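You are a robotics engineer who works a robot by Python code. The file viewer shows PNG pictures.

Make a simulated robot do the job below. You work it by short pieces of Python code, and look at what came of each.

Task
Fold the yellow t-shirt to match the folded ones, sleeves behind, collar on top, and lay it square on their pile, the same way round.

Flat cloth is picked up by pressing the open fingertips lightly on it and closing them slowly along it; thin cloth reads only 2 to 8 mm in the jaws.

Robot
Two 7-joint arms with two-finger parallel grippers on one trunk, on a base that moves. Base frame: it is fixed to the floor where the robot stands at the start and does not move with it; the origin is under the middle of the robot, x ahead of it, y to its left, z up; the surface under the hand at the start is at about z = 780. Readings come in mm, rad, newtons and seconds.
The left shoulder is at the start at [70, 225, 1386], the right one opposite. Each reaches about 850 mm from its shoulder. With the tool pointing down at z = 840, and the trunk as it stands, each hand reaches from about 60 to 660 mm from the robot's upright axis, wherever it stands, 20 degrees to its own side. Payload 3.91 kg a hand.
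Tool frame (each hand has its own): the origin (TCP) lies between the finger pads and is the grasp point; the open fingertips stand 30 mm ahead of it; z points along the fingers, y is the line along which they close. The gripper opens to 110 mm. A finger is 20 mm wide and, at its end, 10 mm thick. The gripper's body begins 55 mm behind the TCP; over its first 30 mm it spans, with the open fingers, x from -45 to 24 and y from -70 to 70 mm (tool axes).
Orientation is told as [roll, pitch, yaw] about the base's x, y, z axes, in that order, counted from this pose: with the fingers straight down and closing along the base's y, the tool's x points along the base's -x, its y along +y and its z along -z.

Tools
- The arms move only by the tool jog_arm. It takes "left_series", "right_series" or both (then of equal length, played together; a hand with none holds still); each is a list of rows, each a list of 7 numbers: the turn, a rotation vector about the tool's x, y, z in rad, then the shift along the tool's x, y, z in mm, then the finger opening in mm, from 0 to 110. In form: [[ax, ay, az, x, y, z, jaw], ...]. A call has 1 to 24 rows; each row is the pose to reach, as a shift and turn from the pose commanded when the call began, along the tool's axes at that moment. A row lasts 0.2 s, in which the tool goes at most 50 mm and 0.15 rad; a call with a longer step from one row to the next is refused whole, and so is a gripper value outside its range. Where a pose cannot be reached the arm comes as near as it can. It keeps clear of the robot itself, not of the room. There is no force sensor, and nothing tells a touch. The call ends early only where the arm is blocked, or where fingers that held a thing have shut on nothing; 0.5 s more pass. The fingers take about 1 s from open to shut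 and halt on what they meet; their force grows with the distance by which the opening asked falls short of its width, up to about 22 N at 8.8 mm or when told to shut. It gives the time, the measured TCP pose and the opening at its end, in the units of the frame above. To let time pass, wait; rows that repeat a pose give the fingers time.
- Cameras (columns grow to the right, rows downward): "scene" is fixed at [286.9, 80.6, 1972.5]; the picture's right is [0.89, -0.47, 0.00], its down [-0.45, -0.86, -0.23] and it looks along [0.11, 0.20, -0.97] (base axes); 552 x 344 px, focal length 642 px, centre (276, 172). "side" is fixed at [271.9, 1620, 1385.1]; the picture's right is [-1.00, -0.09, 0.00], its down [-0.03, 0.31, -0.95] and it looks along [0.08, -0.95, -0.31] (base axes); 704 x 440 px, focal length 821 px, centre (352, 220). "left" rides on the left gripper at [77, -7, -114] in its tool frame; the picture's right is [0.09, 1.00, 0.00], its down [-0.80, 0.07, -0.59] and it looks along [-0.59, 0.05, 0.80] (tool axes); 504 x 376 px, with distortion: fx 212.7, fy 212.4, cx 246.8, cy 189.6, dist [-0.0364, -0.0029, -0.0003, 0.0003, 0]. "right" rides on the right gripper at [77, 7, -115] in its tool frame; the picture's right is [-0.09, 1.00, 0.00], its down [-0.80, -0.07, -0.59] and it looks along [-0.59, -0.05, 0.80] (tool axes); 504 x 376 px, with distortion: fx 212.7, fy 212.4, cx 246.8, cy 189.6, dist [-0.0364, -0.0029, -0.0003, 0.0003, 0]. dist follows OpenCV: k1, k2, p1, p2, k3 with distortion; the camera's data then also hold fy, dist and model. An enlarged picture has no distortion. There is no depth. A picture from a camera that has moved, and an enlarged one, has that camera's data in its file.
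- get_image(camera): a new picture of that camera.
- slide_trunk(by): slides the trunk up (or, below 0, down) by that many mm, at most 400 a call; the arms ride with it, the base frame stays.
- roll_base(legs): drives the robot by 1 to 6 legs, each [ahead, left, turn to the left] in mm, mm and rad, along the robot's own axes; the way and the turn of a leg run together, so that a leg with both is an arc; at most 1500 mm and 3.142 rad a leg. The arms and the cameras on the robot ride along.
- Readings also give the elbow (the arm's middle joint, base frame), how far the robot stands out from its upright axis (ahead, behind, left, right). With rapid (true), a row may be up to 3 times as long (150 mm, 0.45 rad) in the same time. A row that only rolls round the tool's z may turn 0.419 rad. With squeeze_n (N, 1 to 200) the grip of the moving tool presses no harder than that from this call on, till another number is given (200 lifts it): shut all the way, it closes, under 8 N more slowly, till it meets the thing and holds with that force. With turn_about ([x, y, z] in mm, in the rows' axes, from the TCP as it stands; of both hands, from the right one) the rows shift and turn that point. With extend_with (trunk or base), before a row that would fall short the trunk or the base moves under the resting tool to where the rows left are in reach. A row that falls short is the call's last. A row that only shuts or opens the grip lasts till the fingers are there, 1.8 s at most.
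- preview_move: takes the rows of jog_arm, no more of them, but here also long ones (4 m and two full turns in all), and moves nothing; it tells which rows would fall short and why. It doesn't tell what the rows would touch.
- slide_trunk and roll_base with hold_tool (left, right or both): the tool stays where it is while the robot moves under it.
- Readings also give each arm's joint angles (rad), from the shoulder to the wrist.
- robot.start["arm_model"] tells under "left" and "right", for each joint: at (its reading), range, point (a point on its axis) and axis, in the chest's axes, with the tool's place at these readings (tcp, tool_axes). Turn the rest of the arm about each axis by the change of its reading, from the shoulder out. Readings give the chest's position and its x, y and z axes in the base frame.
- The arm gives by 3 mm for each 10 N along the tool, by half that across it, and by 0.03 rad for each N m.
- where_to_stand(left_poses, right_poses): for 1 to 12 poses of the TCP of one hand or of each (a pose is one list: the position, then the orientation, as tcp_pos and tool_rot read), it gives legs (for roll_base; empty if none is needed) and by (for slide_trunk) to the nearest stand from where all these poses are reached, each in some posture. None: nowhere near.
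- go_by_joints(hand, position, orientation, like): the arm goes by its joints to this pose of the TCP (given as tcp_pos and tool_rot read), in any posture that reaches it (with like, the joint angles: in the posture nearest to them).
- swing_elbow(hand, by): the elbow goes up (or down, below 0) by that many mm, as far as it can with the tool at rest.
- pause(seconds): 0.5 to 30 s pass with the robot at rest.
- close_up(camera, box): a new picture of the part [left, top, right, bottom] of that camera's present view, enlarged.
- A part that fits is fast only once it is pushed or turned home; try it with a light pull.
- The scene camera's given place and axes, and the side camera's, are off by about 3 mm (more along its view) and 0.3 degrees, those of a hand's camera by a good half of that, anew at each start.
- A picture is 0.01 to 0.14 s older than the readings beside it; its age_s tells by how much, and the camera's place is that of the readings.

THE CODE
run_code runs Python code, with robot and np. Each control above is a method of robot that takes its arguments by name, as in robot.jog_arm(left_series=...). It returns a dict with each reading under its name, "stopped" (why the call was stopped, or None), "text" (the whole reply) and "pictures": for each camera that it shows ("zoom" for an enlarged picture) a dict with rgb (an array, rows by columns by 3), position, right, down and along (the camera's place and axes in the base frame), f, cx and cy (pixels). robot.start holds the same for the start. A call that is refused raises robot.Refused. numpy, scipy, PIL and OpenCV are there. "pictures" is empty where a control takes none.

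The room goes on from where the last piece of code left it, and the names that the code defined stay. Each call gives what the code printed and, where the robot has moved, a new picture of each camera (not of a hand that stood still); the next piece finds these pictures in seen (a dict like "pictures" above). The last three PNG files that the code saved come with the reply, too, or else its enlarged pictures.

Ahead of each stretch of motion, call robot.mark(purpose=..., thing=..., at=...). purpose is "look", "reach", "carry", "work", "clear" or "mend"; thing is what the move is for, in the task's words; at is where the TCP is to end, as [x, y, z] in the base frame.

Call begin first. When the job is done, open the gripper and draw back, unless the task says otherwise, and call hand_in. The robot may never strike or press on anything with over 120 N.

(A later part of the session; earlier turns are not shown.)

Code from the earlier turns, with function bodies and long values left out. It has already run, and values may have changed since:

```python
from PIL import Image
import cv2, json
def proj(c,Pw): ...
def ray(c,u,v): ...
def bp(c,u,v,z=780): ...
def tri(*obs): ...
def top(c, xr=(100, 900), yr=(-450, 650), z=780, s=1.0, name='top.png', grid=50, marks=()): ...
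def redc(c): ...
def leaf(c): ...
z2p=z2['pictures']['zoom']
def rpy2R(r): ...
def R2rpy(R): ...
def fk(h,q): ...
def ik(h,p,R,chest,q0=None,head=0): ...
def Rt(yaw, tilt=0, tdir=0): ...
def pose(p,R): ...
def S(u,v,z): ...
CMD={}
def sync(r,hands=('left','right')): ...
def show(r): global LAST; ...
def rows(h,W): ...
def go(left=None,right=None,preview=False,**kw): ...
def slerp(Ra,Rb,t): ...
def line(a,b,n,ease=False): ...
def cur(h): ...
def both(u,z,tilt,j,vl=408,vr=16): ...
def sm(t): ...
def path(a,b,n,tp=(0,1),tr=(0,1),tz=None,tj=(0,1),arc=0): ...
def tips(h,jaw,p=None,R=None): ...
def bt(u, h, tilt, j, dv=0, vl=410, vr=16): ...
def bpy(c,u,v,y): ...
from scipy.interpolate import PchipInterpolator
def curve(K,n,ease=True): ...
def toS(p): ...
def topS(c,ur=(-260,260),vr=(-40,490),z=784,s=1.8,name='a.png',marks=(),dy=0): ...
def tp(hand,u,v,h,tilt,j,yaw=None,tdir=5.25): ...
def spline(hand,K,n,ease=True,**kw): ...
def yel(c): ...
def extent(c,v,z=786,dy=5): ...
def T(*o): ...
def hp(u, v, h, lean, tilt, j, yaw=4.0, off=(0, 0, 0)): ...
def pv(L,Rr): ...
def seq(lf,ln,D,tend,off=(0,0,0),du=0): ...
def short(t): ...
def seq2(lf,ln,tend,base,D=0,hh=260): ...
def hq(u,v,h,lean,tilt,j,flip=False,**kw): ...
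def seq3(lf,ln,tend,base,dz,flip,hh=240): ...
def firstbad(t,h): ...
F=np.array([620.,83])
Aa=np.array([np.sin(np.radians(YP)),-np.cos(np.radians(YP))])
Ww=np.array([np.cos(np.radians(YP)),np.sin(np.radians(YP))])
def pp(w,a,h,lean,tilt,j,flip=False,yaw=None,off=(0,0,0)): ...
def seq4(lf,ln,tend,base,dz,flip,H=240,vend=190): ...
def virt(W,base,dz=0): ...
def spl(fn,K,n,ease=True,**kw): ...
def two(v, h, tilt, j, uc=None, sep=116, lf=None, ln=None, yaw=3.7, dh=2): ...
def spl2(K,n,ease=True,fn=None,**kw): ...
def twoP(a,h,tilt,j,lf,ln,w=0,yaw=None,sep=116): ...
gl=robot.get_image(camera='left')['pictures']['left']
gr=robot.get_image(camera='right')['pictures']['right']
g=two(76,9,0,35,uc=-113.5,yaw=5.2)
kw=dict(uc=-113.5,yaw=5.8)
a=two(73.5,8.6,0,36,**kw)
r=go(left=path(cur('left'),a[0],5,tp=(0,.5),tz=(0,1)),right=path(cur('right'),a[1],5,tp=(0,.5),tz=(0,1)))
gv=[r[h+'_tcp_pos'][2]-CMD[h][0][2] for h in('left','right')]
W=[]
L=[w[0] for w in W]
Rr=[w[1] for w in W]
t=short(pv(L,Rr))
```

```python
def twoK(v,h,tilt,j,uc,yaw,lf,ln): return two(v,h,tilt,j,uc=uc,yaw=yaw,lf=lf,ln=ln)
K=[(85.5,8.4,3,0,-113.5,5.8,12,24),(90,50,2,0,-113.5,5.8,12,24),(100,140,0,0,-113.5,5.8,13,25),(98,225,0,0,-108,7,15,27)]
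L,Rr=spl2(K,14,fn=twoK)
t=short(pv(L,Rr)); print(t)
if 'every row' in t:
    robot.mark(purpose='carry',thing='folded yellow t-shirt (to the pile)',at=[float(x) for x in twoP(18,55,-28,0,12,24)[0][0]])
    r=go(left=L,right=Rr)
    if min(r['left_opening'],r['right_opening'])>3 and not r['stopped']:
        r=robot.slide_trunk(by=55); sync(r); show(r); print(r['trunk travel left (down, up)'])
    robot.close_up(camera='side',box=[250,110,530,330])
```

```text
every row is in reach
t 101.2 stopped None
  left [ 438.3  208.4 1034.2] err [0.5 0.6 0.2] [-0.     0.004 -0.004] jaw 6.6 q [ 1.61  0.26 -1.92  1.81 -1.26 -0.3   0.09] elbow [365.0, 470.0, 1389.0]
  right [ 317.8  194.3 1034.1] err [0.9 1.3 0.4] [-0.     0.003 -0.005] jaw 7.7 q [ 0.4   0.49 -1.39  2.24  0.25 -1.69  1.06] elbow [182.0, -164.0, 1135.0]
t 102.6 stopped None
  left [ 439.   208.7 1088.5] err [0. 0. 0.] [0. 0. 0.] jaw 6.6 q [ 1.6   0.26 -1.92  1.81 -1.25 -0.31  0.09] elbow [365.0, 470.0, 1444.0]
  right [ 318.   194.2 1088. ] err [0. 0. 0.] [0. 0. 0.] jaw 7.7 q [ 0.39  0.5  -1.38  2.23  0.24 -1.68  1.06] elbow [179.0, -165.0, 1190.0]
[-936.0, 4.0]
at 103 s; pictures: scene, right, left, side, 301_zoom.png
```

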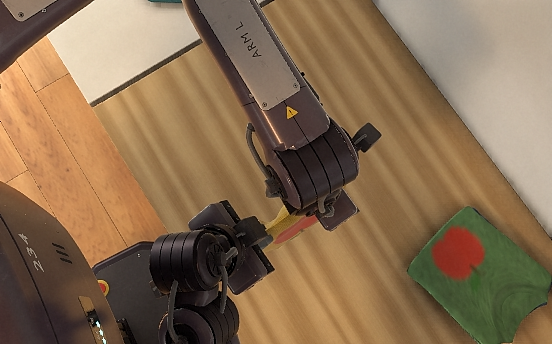

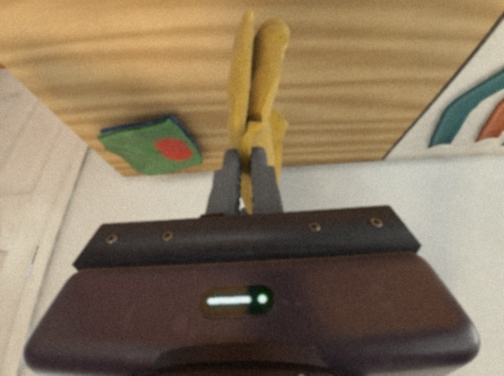

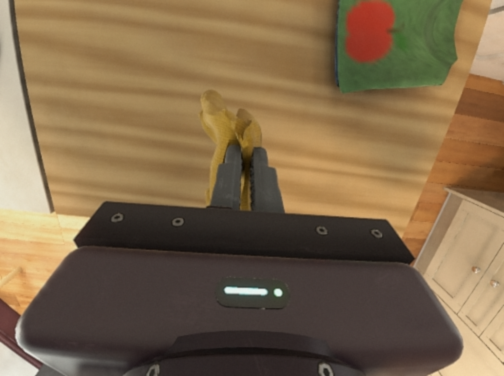

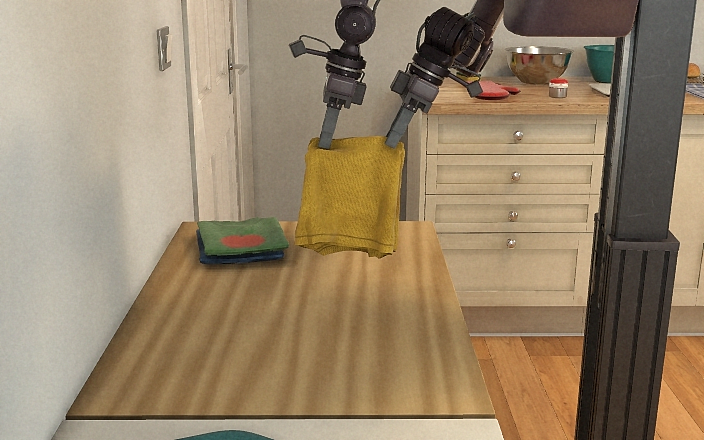

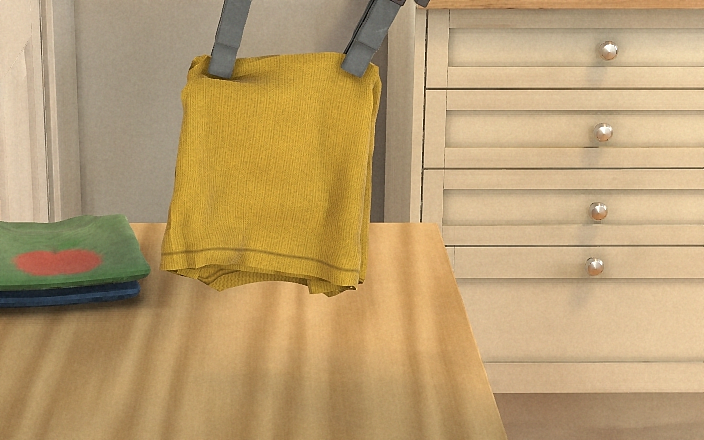

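```python
P10=dict(seen)
print(bpy(seen['side'],337,256,195),bpy(seen['side'],381,259,185))
r=robot.roll_base(legs=[[175,-20,-0.436]]); sync(r); show(r); print(r['robot x, y, heading'],r['stands out'])
```

```text
[424.76975166 195.         849.0665809 ] [343.25188715 185.         842.02602201]
t 105.5 stopped None
  left [ 573.5  -35.6 1088.9] err [0. 0. 0.] [0. 0. 0.] jaw 6.4 q [ 1.6   0.26 -1.92  1.81 -1.26 -0.31  0.09] elbow [616.0, 233.0, 1444.0]
  right [ 457.6    2.8 1088.5] err [0. 0. 0.] [0. 0. 0.] jaw 7.7 q [ 0.41  0.5  -1.4   2.24  0.23 -1.68  1.08] elbow [182.0, -266.0, 1192.0]
[165.1, 133.9, -0.437] [510.0, 260.0, 350.0, 420.0]
at 106 s; pictures: scene, right, left, side
```

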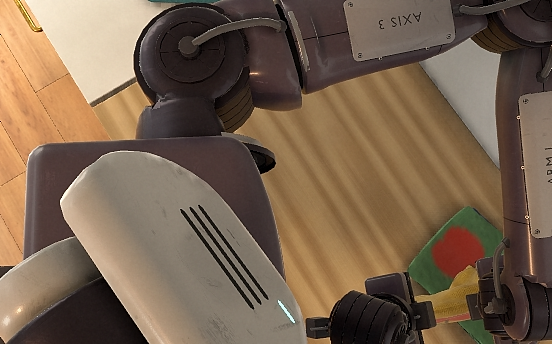

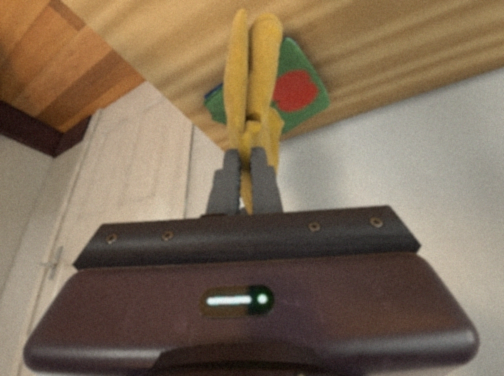

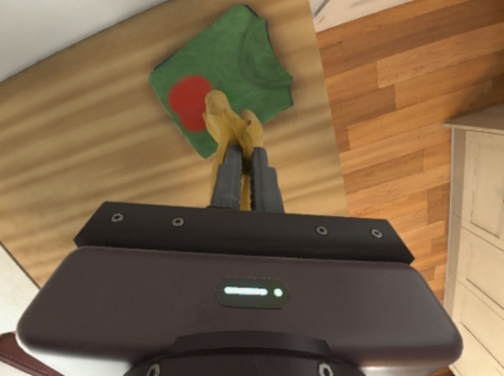

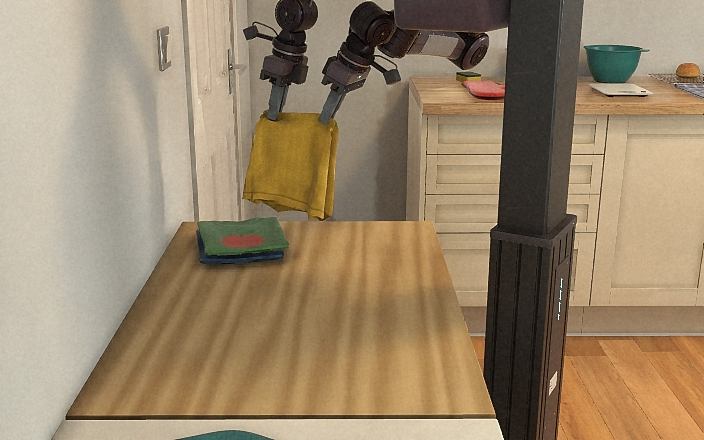

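```python
P11=dict(seen)
mk=[np.r_[F+w*Ww+a*Aa,816] for w in(-87,0,87) for a in (0,219)]
top(seen['left'],xr=(480,860),yr=(-260,150),z=816,s=2.2,name='a.png',marks=mk);
top(P10['left'],xr=(480,860),yr=(-260,150),z=816,s=2.2,name='b.png',marks=mk);
zb=robot.close_up(camera='side',box=[130,0,450,280])['pictures']['zoom']; Image.fromarray(zb['rgb']).save('c.png')
```

```text
at 108 s; pictures: a.png, b.png, c.png
```

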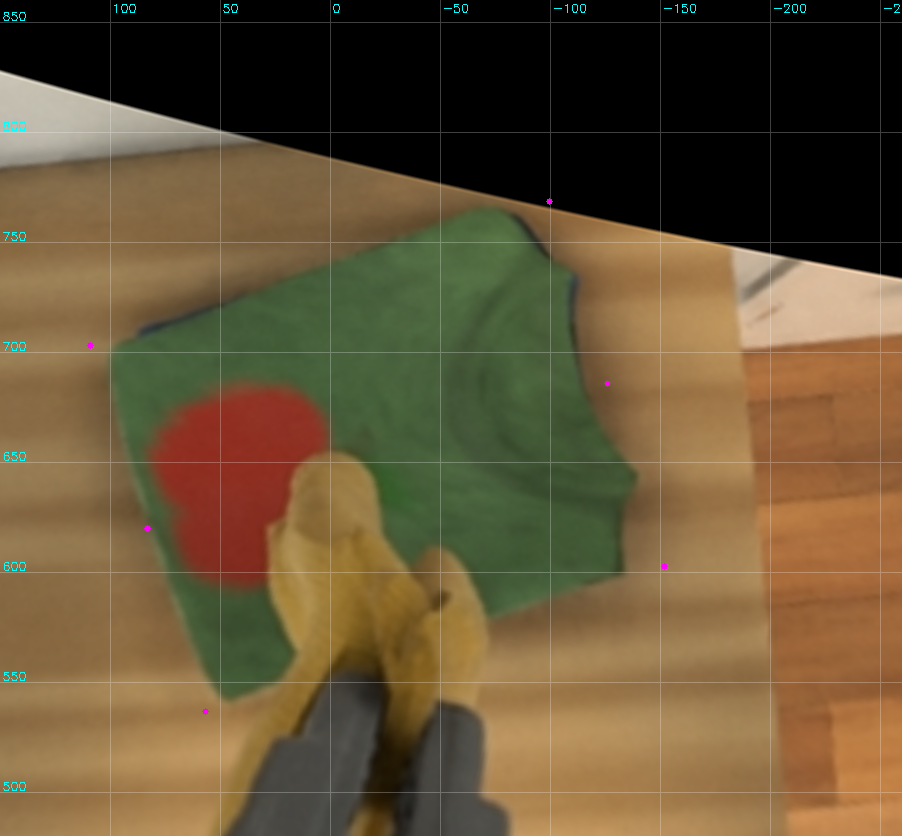

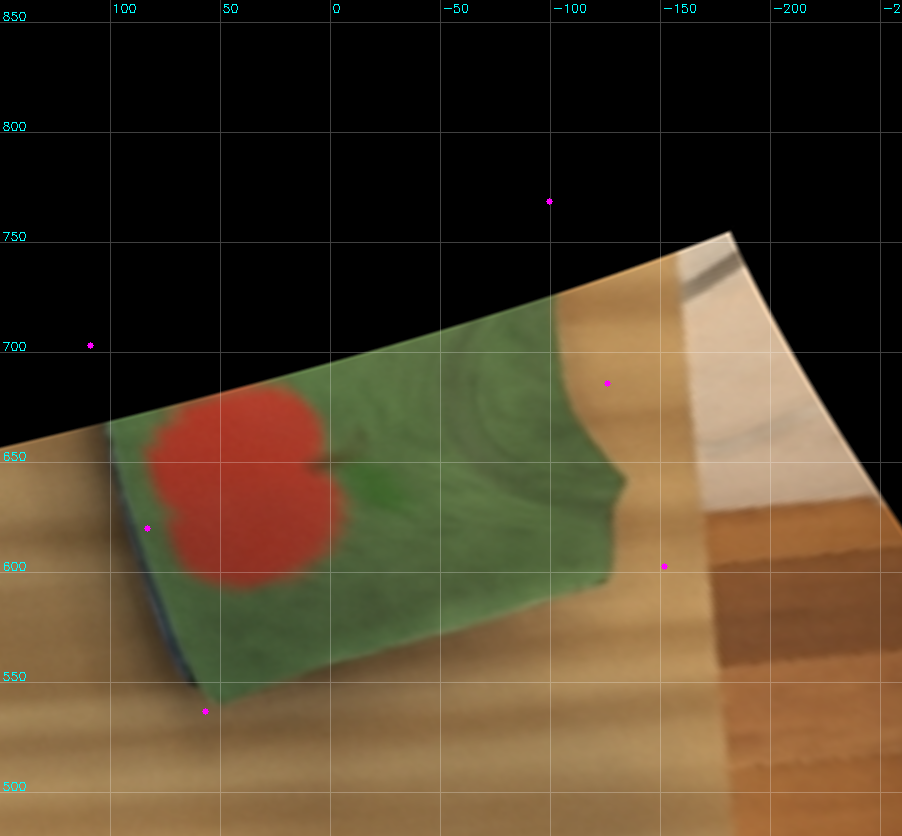

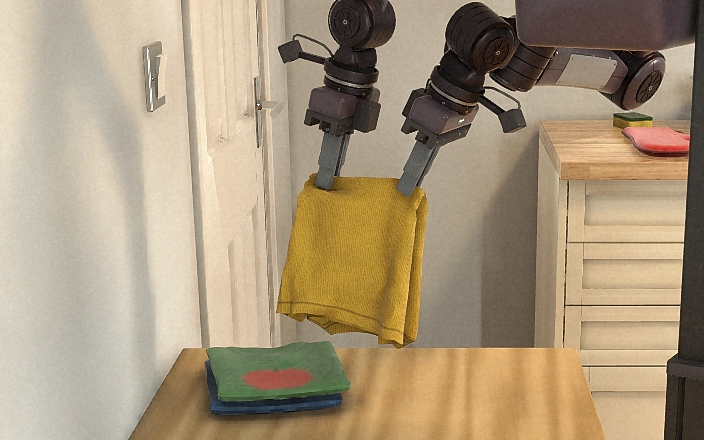

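```python
F=np.array([621.,78]);YP=18.4;Aa=np.array([np.sin(np.radians(YP)),-np.cos(np.radians(YP))]);Ww=np.array([np.cos(np.radians(YP)),np.sin(np.radians(YP))])
def toP(p): d=np.array(p[:2])-F; return np.array([d@Ww,d@Aa])
def tipof(h): return CMD[h][0]+CMD[h][1][:,2]*30
tl_,tr2=tipof('left'),tipof('right'); c0=toP((tl_+tr2)/2); d=tl_-tr2; yaw0=np.degrees(np.arctan2(d[1],d[0]))
print(c0,yaw0,np.linalg.norm(d[:2]),tl_[2]-780,tr2[2]-780)
def fP(a,h,tilt,j,lf,ln,w,yaw,dz=0):
    l,r_=twoP(a,h,tilt,j,lf,ln,w=w,yaw=yaw)
    return (l[0]-[0,0,dz/2],l[1],l[2]),(r_[0]+[0,0,dz/2],r_[1],r_[2])
s0=np.array([c0[1],tl_[2]-780,0,0,15,27,c0[0],yaw0,0]); s1=np.array([252,270,-8,0,24,35,-4,YP,4])
n=18; W=[fP(*(s0+(s1-s0)*sm(i/n))) for i in range(1,n+1)]
L=[w[0] for w in W]; Rr=[w[1] for w in W]
lay=[fP(215,235,-10,0,24,35,-2,YP,3),fP(160,188,-13,0,22,33,0,YP,2),fP(100,133,-18,0,19,30,0,YP),fP(50,88,-25,0,15,27,0,YP),fP(8,56,-30,0,12,24,0,YP),fP(-25,66,-28,25,12,24,0,YP),fP(-30,130,-15,25,12,24,0,YP)]
t=short(pv(L[1::2]+[k[0] for k in lay],Rr[1::2]+[k[1] for k in lay])); print(t)
if 'every row' in t:
    go(left=L,right=Rr)
    zb=robot.close_up(camera='side',box=[120,20,400,280])['pictures']['zoom']
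```

```text
[-121.24046631   62.61605895] -18.370993468018078 116.14185310603354 279.9083006559647 281.79383142031315
every row is in reach
t 113.0 stopped None
  left [ 738.1 -144.6 1075.4] err [-0.9 -0.3  0.3] [-0.    -0.005  0.002] jaw 6.4 q [ 1.47 -0.15 -1.91  0.78 -1.2  -0.29  0.18] elbow [561.0, 123.0, 1404.0]
  right [ 623.2 -182.2 1078.7] err [-1.1  0.7  0.4] [ 0.004 -0.001 -0.006] jaw 7.6 q [ 0.1  -0.09 -0.    1.78 -0.8  -1.24  0.04] elbow [191.0, -102.0, 1146.0]
at 113 s; pictures: scene, right, left, side, 308_zoom.png
```

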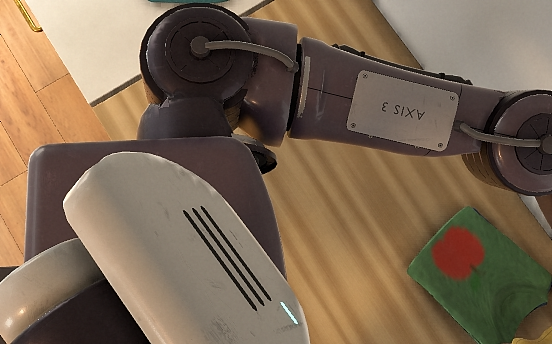

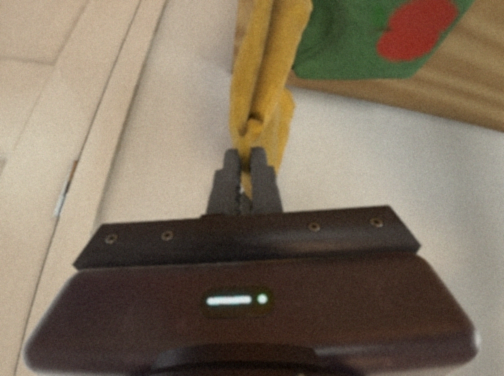

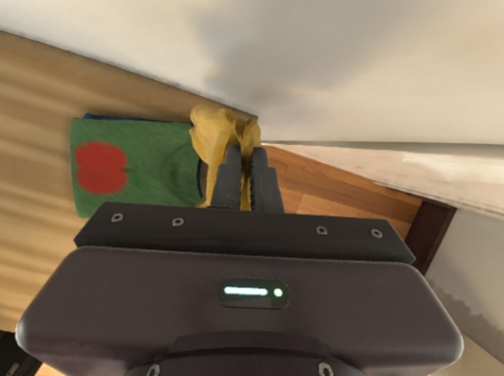

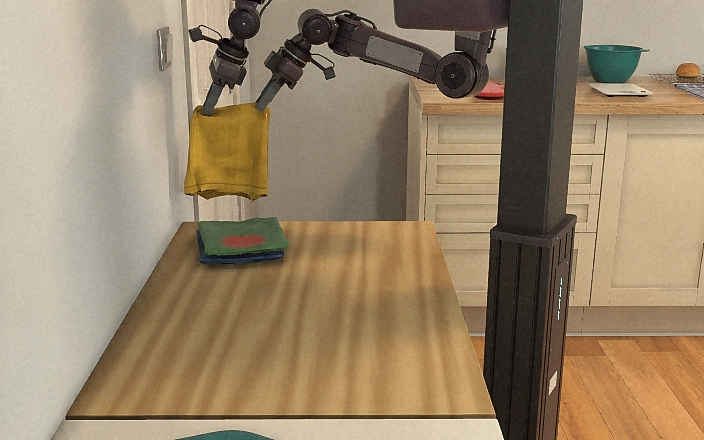

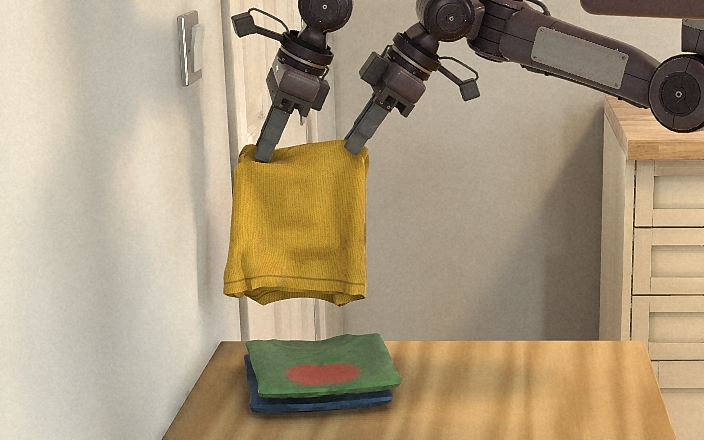

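```python
def bpa(c,u,v,a):
    o,d=ray(c,u,v); n=np.r_[Aa,0]; p=o+d*((np.r_[F+a*Aa,0]-o)@n)/(d@n); return np.r_[toP(p)[0],p[2]-780].round(1)
for nm,u,v,a in [('Ltip',262,160,244),('Rtip',351,151,244),('top far',241,150,250),('top near',369,148,250),('collar far',266,305,250),('collar near',339,306,250),('sh near',366,300,250),('hem far',224,294,222),('hem near',364,295,222),('mid far',229,230,235),('mid near',367,230,245)]:
    print(nm,bpa(zb,u,v,a))
print('green',bpa(zb,401,382,3),bpa(zb,258,392,3),bpa(zb,245,341,190),bpa(zb,380,334,194))
print([ (toP(tipof(h)).round(1),round(tipof(h)[2]-780,1)) for h in('left','right')])
za=robot.close_up(camera='left',box=[60,70,300,230])['pictures']['zoom']
zr_=robot.close_up(camera='right',box=[190,0,430,170])['pictures']['zoom']
```

```text
Ltip [ 51.5 267.2]
Rtip [-64.8 274.1]
top far [ 77.4 280.3]
top near [-89.6 276. ]
collar far [56.5 68.9]
collar near [-41.7  60.6]
sh near [-79.   66.6]
hem far [111.7  95.9]
hem near [-72.9  82.1]
mid far [ 99.6 178.5]
mid near [-82.8 166. ]
green [-86.6  33. ] [85.  34.7] [89.5 39.3] [-89.1  34.4]
[(array([ 54., 252.]), np.float64(268.0)), (array([-62., 252.]), np.float64(274.0))]
at 115 s; pictures: 310_zoom.png, 311_zoom.png
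```

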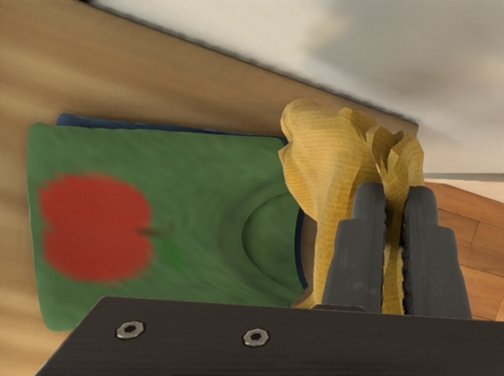

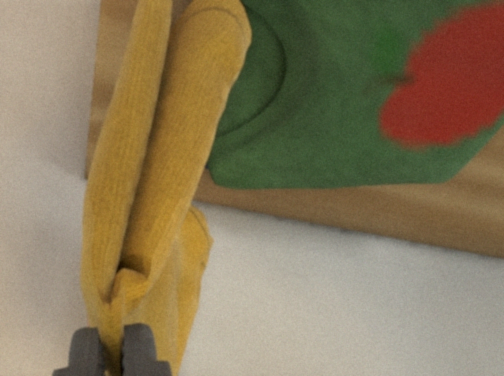

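```python
def splP(K,n,ease=True):
    K=np.array(K,float); s=np.r_[0,np.cumsum(np.linalg.norm(np.diff(K[:,:2],axis=0),axis=1)+1e-6)]; s/=s[-1]
    f=PchipInterpolator(s,K); t=np.arange(1,n+1)/n
    W=[fP(*k) for k in f(sm(t) if ease else t)]
    return [w[0] for w in W],[w[1] for w in W]
K=[tuple(s1),(251,241,-9,0,23,35,-6,YP,8),(243,225,-10,0,23,34,-6,YP-.5,8),(220,205,-12,0,22,33,-5,YP-1,7),(168,165,-17,0,20,31,-4,YP-2.5,5),(108,121,-24,0,17,28,-2,YP-4,3),(55,86,-31,0,14,26,-1,YP-5,1)]
L,Rr=splP(K,20)
end=[fP(8,54,-40,0,12,24,0,YP-5.5),fP(6,58,-40,25,12,24,0,YP-5.5),fP(-25,68,-36,25,12,24,0,YP-5.5),fP(-30,130,-20,25,12,24,0,YP-5.5)]
t=short(pv(L+[k[0] for k in end],Rr+[k[1] for k in end])); print(t)
t=short(pv(L,Rr)); print(t)
if 'every row' in t:
    go(left=L,right=Rr)
    zb=robot.close_up(camera='side',box=[160,150,360,280])['pictures']['zoom']
    robot.close_up(camera='scene',box=[372,164,552,344])
```

```text
right 21, 22, 23 the arm would meet the robot's body; short by 10.0 mm and 0.035 rad
every row is in reach
t 119.7 stopped None
  left [683.2  51.7 890.9] err [-0.1 -0.1  0.4] [ 0.    -0.002  0.005] jaw 6.4 q [ 1.13  0.65 -2.16  1.48 -0.08 -0.44 -0.24] elbow [595.0, 364.0, 1327.0]
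  right [564.5  22.7 891.7] err [-0.5  0.2  0.1] [-0.001  0.001 -0.002] jaw 7.4 q [ 0.36  0.02 -1.57  1.18  0.84 -1.12 -0.02] elbow [236.0, -137.0, 1161.0]
at 120 s; pictures: scene, right, left, side, 315_zoom.png, 316_zoom.png
```

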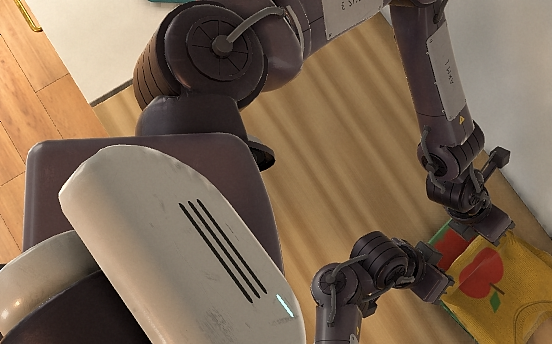

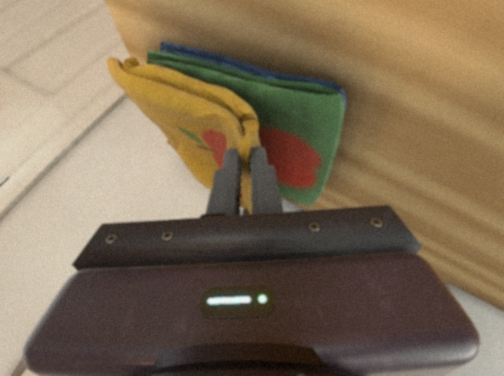

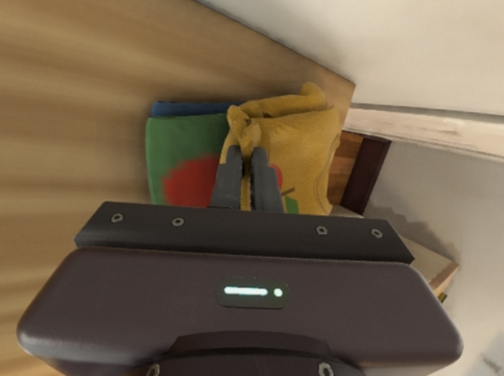

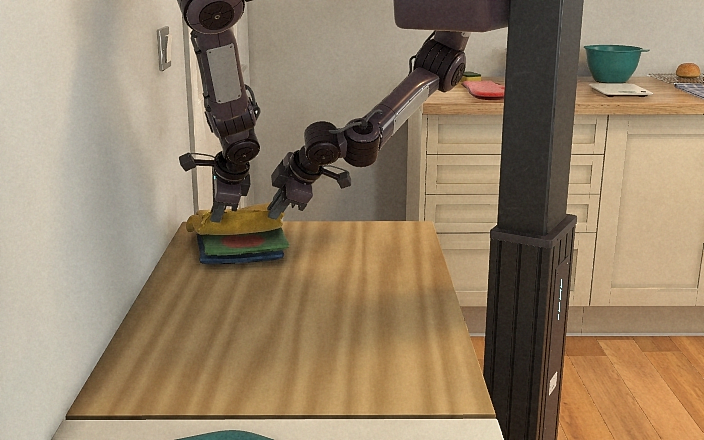

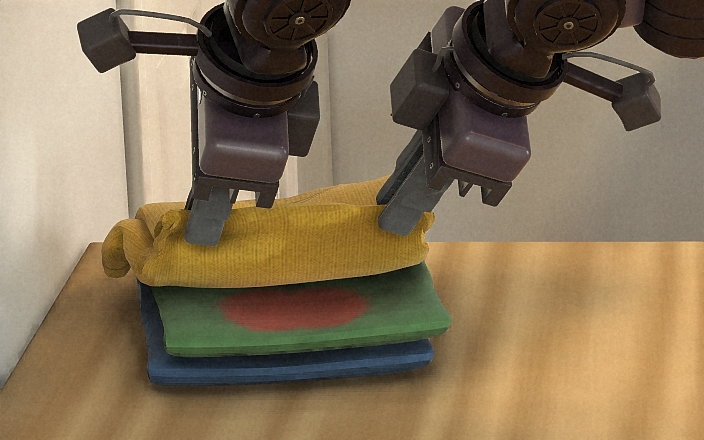

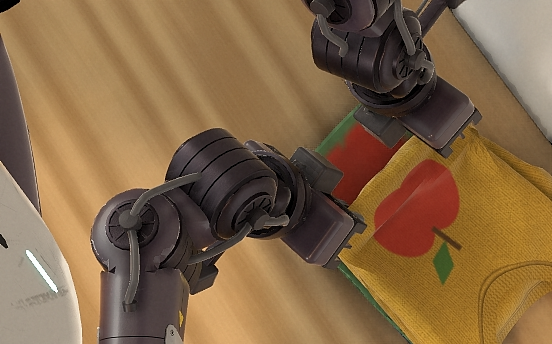

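```python
def topP(c,wr=(-150,160),ar=(-50,290),z=835,s=2.6,name='a.png',d=(0,0),marks=()):
    ws=np.arange(wr[1],wr[0],-1/s); as_=np.arange(ar[0],ar[1],1/s)
    A_,W_=np.meshgrid(as_,ws); XY=F+W_[...,None]*Ww+A_[...,None]*Aa+np.array(d)
    uv=proj(c,np.concatenate([XY,np.full(W_.shape+(1,),z)],-1)).astype(np.float32)
    im=cv2.remap(np.ascontiguousarray(c['rgb']),uv[...,0],uv[...,1],cv2.INTER_CUBIC); ov=im.copy()
    px=lambda w,a:(int(round((a-ar[0])*s)),int(round((wr[1]-w)*s)))
    for w in range(-150,200,50): cv2.line(ov,px(w,ar[0]),px(w,ar[1]),(255,255,255),1)
    for a in range(-50,300,50): cv2.line(ov,px(wr[0],a),px(wr[1],a),(255,255,255),1)
    im=cv2.addWeighted(im,.75,ov,.25,0)
    for w in range(-100,200,50): cv2.putText(im,str(w),px(w+1,ar[0]+1),0,0.4,(0,255,255),1)
    for a in range(0,300,50): cv2.putText(im,str(a),px(wr[1]-6,a+1),0,0.4,(0,255,255),1)
    G=[toP(p) for p in [(541,46),(621,78),(704,100),(765,-78),(735,-112),(690,-113),(645,-139),(599,-133)]]
    cv2.polylines(im,[np.array([px(*g) for g in G])],True,(255,0,255),1)
    for m in marks: cv2.circle(im,px(*toP(m)),2,(0,0,255),-1)
    Image.fromarray(im).save(name)
P12=dict(seen)
topP(seen['left'],z=832,name='a.png'); topP(seen['right'],z=832,name='b.png'); topP(seen['scene'],z=838,name='c.png',d=(-4,4))
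```

```text
at 120 s; pictures: a.png, b.png, c.png
```

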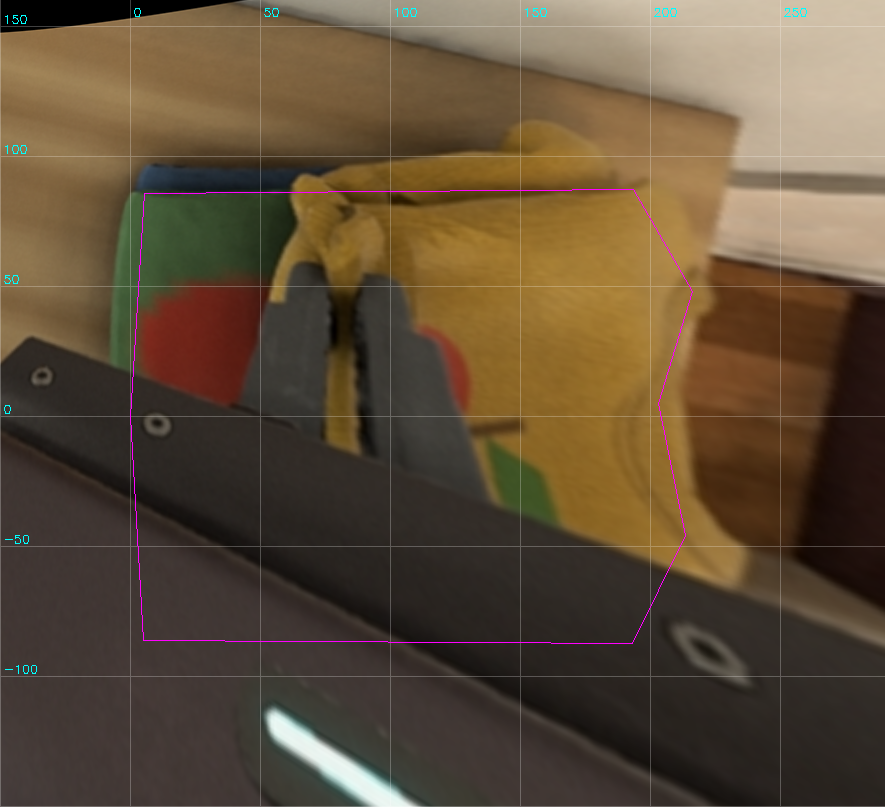

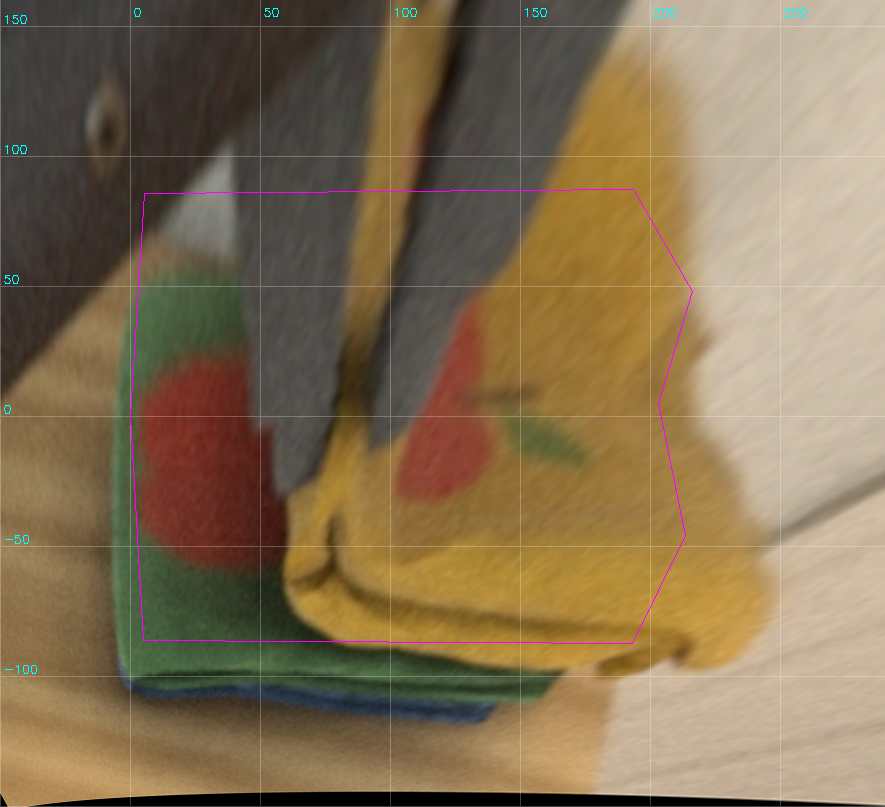

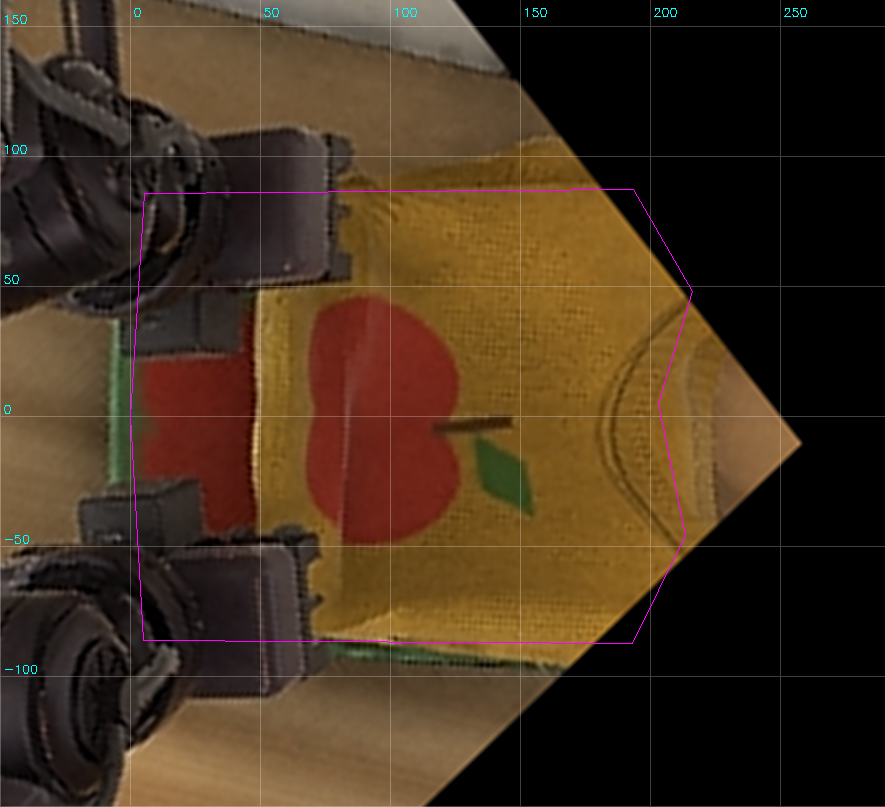

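```python
for te in (-37,-35,-33,-31,-28):
    K=[(55,86,-31,0,14,26,-1,YP-5,1),(28,69,(te-31)/2,0,13,25,-1,YP-5,0),(8,55,te,0,12,24,0,YP-5,0)]
    L,Rr=splP(K,8)
    end=[fP(6,58,te,25,12,24,0,YP-5),fP(-22,68,te+4,25,12,24,0,YP-5),fP(-30,130,-15,25,12,24,0,YP-5)]
    t=short(pv(L+[k[0] for k in end],Rr+[k[1] for k in end])); print(te,t)
    if 'every row' in t: break
if 'every row' in t:
    go(left=L,right=Rr)
    g={k:robot.get_image(camera=k)['pictures'][k] for k in('left','right','scene')}
    topP(g['left'],z=832,name='a.png'); topP(g['scene'],z=836,name='c.png',d=(-4,4))
    zb=robot.close_up(camera='side',box=[160,170,330,280])['pictures']['zoom']; Image.fromarray(zb['rgb']).save('b.png')
```

```text
-37 every row is in reach
t 122.6 stopped None
  left [669.5  99.7 859.6] err [-0.3  0.1  1.2] [-0.005 -0.001  0.001] jaw 6.4 q [ 0.99  0.76 -2.16  1.44  0.19 -0.28 -0.39] elbow [574.0, 402.0, 1305.0]
  right [550.9  69.9 859.6] err [-0.5 -0.3  0.7] [ 0.004 -0.     0.003] jaw 7.6 q [ 0.56 -0.14 -1.92  0.99  0.26 -1.34  0.8 ] elbow [297.0, -113.0, 1188.0]
at 123 s; pictures: scene, right, left, side, a.png, c.png, b.png
```

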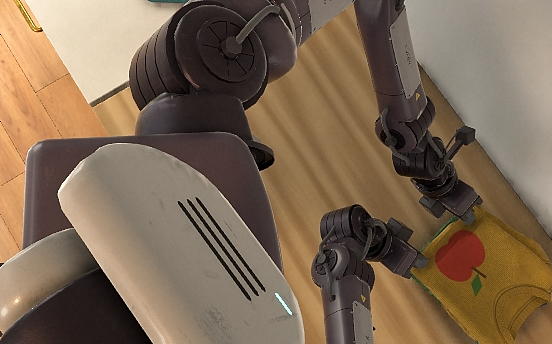

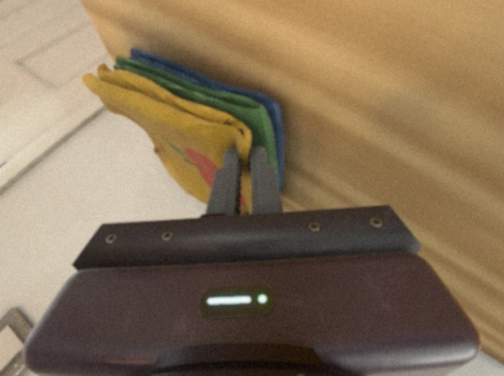

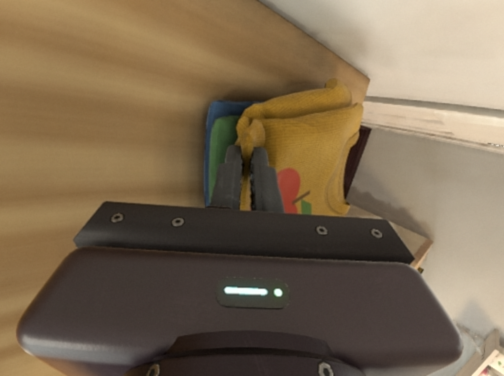

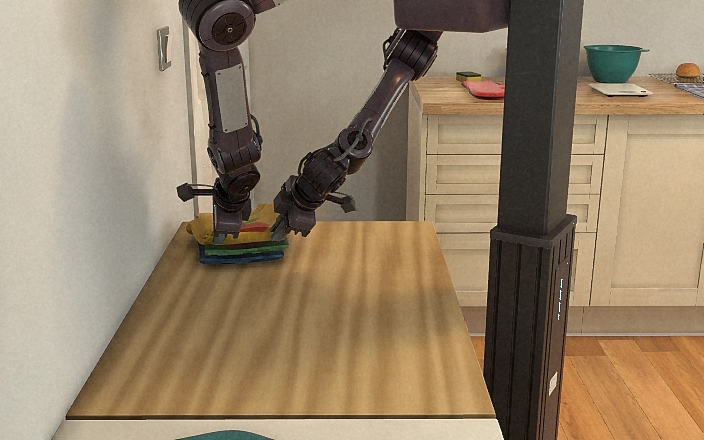

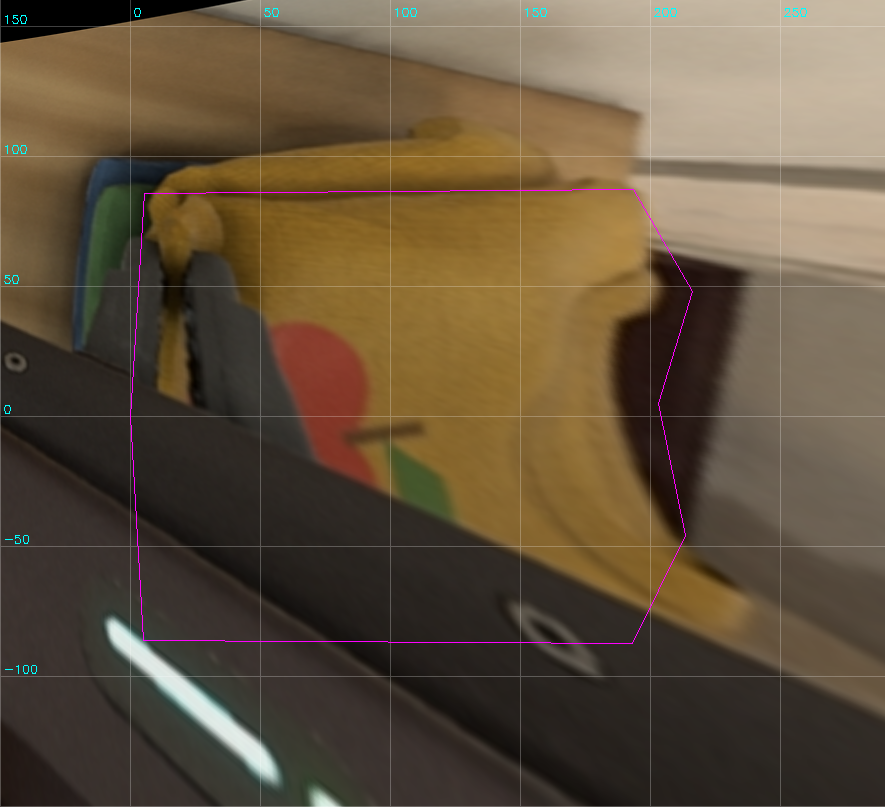

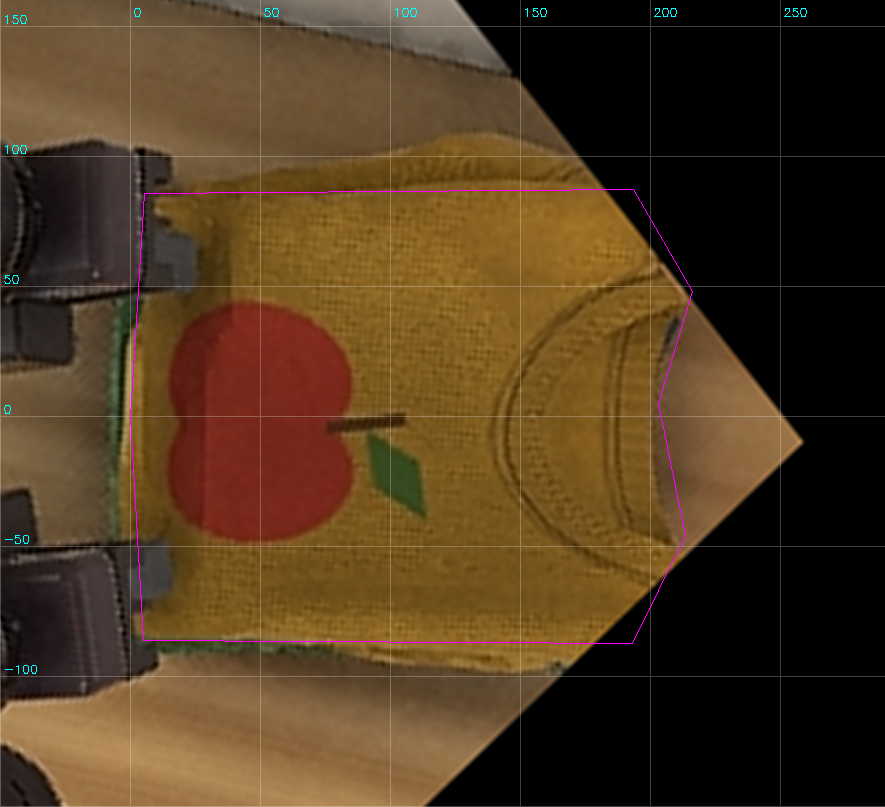

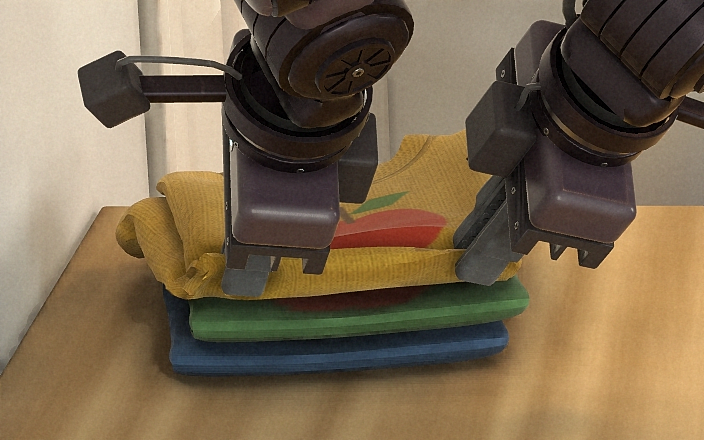

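```python
P13=dict(seen)
zr_=robot.close_up(camera='right',box=[70,35,300,205])['pictures']['zoom']
za=robot.close_up(camera='left',box=[200,60,390,220])['pictures']['zoom']
zb=robot.close_up(camera='side',box=[180,190,300,270])['pictures']['zoom']
```

```text
at 123 s; pictures: 325_zoom.png, 326_zoom.png, 327_zoom.png
```

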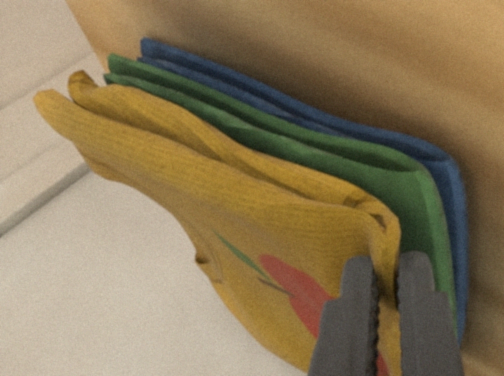

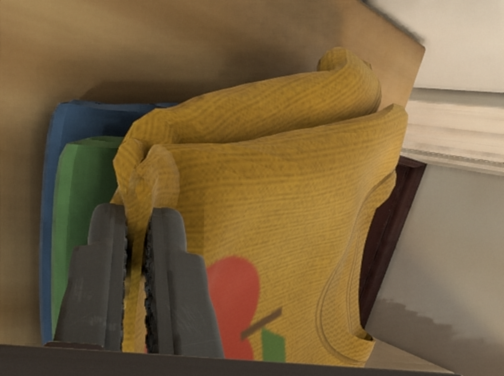

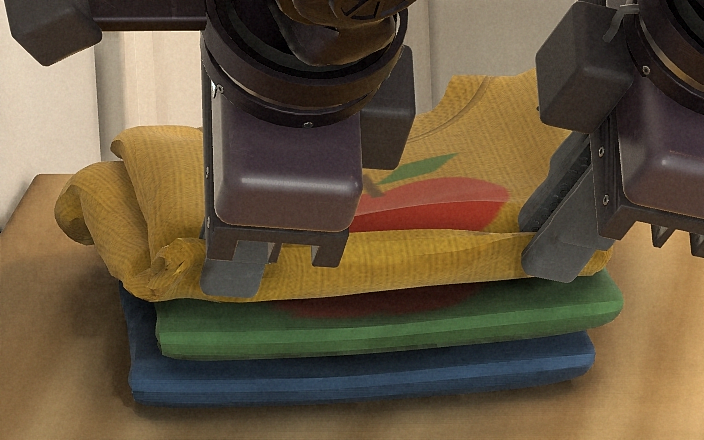

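```python
def TP(*o):
    p,e=tri(*o); return toP(p).round(1),round(p[2]-780,1),e
print('near collar tip',TP((zr_,95,172),(zb,455,76),(za,374,343)))
print('near shoulder',TP((zr_,36,97),(zb,540,66)))
print('far collar tip',TP((zr_,197,259),(za,393,178)))
print('far shoulder',TP((za,404,106),(zb,113,147)))
print('hem curl',TP((za,335,48),(zb,56,215)))
print('stem',TP((zr_,260,274),(za,280,310),(zb,364,177)))
print('leaf',TP((zr_,214,231),(zb,458,154)))
print('green near shoulder',TP((zr_,106,80),(z2p,525,95)))
```

```text
near collar tip (array([-49.8, 200.2]), np.float64(67.4), [0.5, 0.7, 0.7])
near shoulder (array([-87.2, 212.2]), np.float64(64.7), [0.9, 0.9])
far collar tip (array([ 48.9, 214.5]), np.float64(46.2), [0.7, 0.7])
far shoulder (array([ 88.8, 204.2]), np.float64(45.9), [0.0, 0.0])
hem curl (array([114.9, 134.8]), np.float64(41.6), [0.1, 0.1])
stem (array([ -1.9, 107. ]), np.float64(56.0), [0.5, 1.0, 1.4])
leaf (array([-40.1, 110.2]), np.float64(63.0), [0.2, 0.2])
green near shoulder (array([-88.3, 182.1]), np.float64(38.8), [0.7, 0.7])
at 123 s; pictures: none, as the robot has not moved
```

```python
W=[fP(8,56,-37,14,12,24,0,YP-5),fP(7,58,-37,24,12,24,0,YP-5),fP(6,58.5,-37,26,12,24,0,YP-5),fP(3,59,-37,26,12,24,0,YP-5)]
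L=[w[0] for w in W]; Rr=[w[1] for w in W]
a_,b_=splP([(3,59,-37,26,12,24,0,YP-5,0),(-12,62,-35,26,12,24,0,YP-5,0),(-26,74,-30,26,13,24,0,YP-4,0),(-28,105,-20,30,15,26,0,YP-2,0),(-15,135,-10,36,18,28,0,YP,0)],9)
L+=a_;Rr+=b_
t=short(pv(L,Rr)); print(t)
if 'every row' in t:
    robot.mark(purpose='clear',thing='folded yellow t-shirt (on the pile)',at=[float(x) for x in L[-1][0]])
    go(left=L,right=Rr)
    g={k:robot.get_image(camera=k)['pictures'][k] for k in('left','right','scene')}
    topP(g['left'],z=830,name='a.png'); topP(g['scene'],z=834,name='c.png',d=(-4,4))
    zb=robot.close_up(camera='side',box=[175,185,305,275])['pictures']['zoom']; Image.fromarray(zb['rgb']).save('b.png')
```

```text
every row is in reach
t 126.1 stopped None
  left [660.3 112.5 943.1] err [-0.6  0.2  0. ] [-0.003 -0.001  0.002] jaw 35.7 q [ 1.16  0.75 -1.89  1.71 -0.81 -0.7   0.02] elbow [595.0, 387.0, 1342.0]
  right [545.5  74.  943.5] err [-0.9  0.2  0.4] [-0.001 -0.003  0.001] jaw 34.4 q [ 0.48  0.24 -1.46  1.6  -0.11 -1.14  0.83] elbow [238.0, -211.0, 1180.0]
at 126 s; pictures: scene, right, left, side, a.png, c.png, b.png
```

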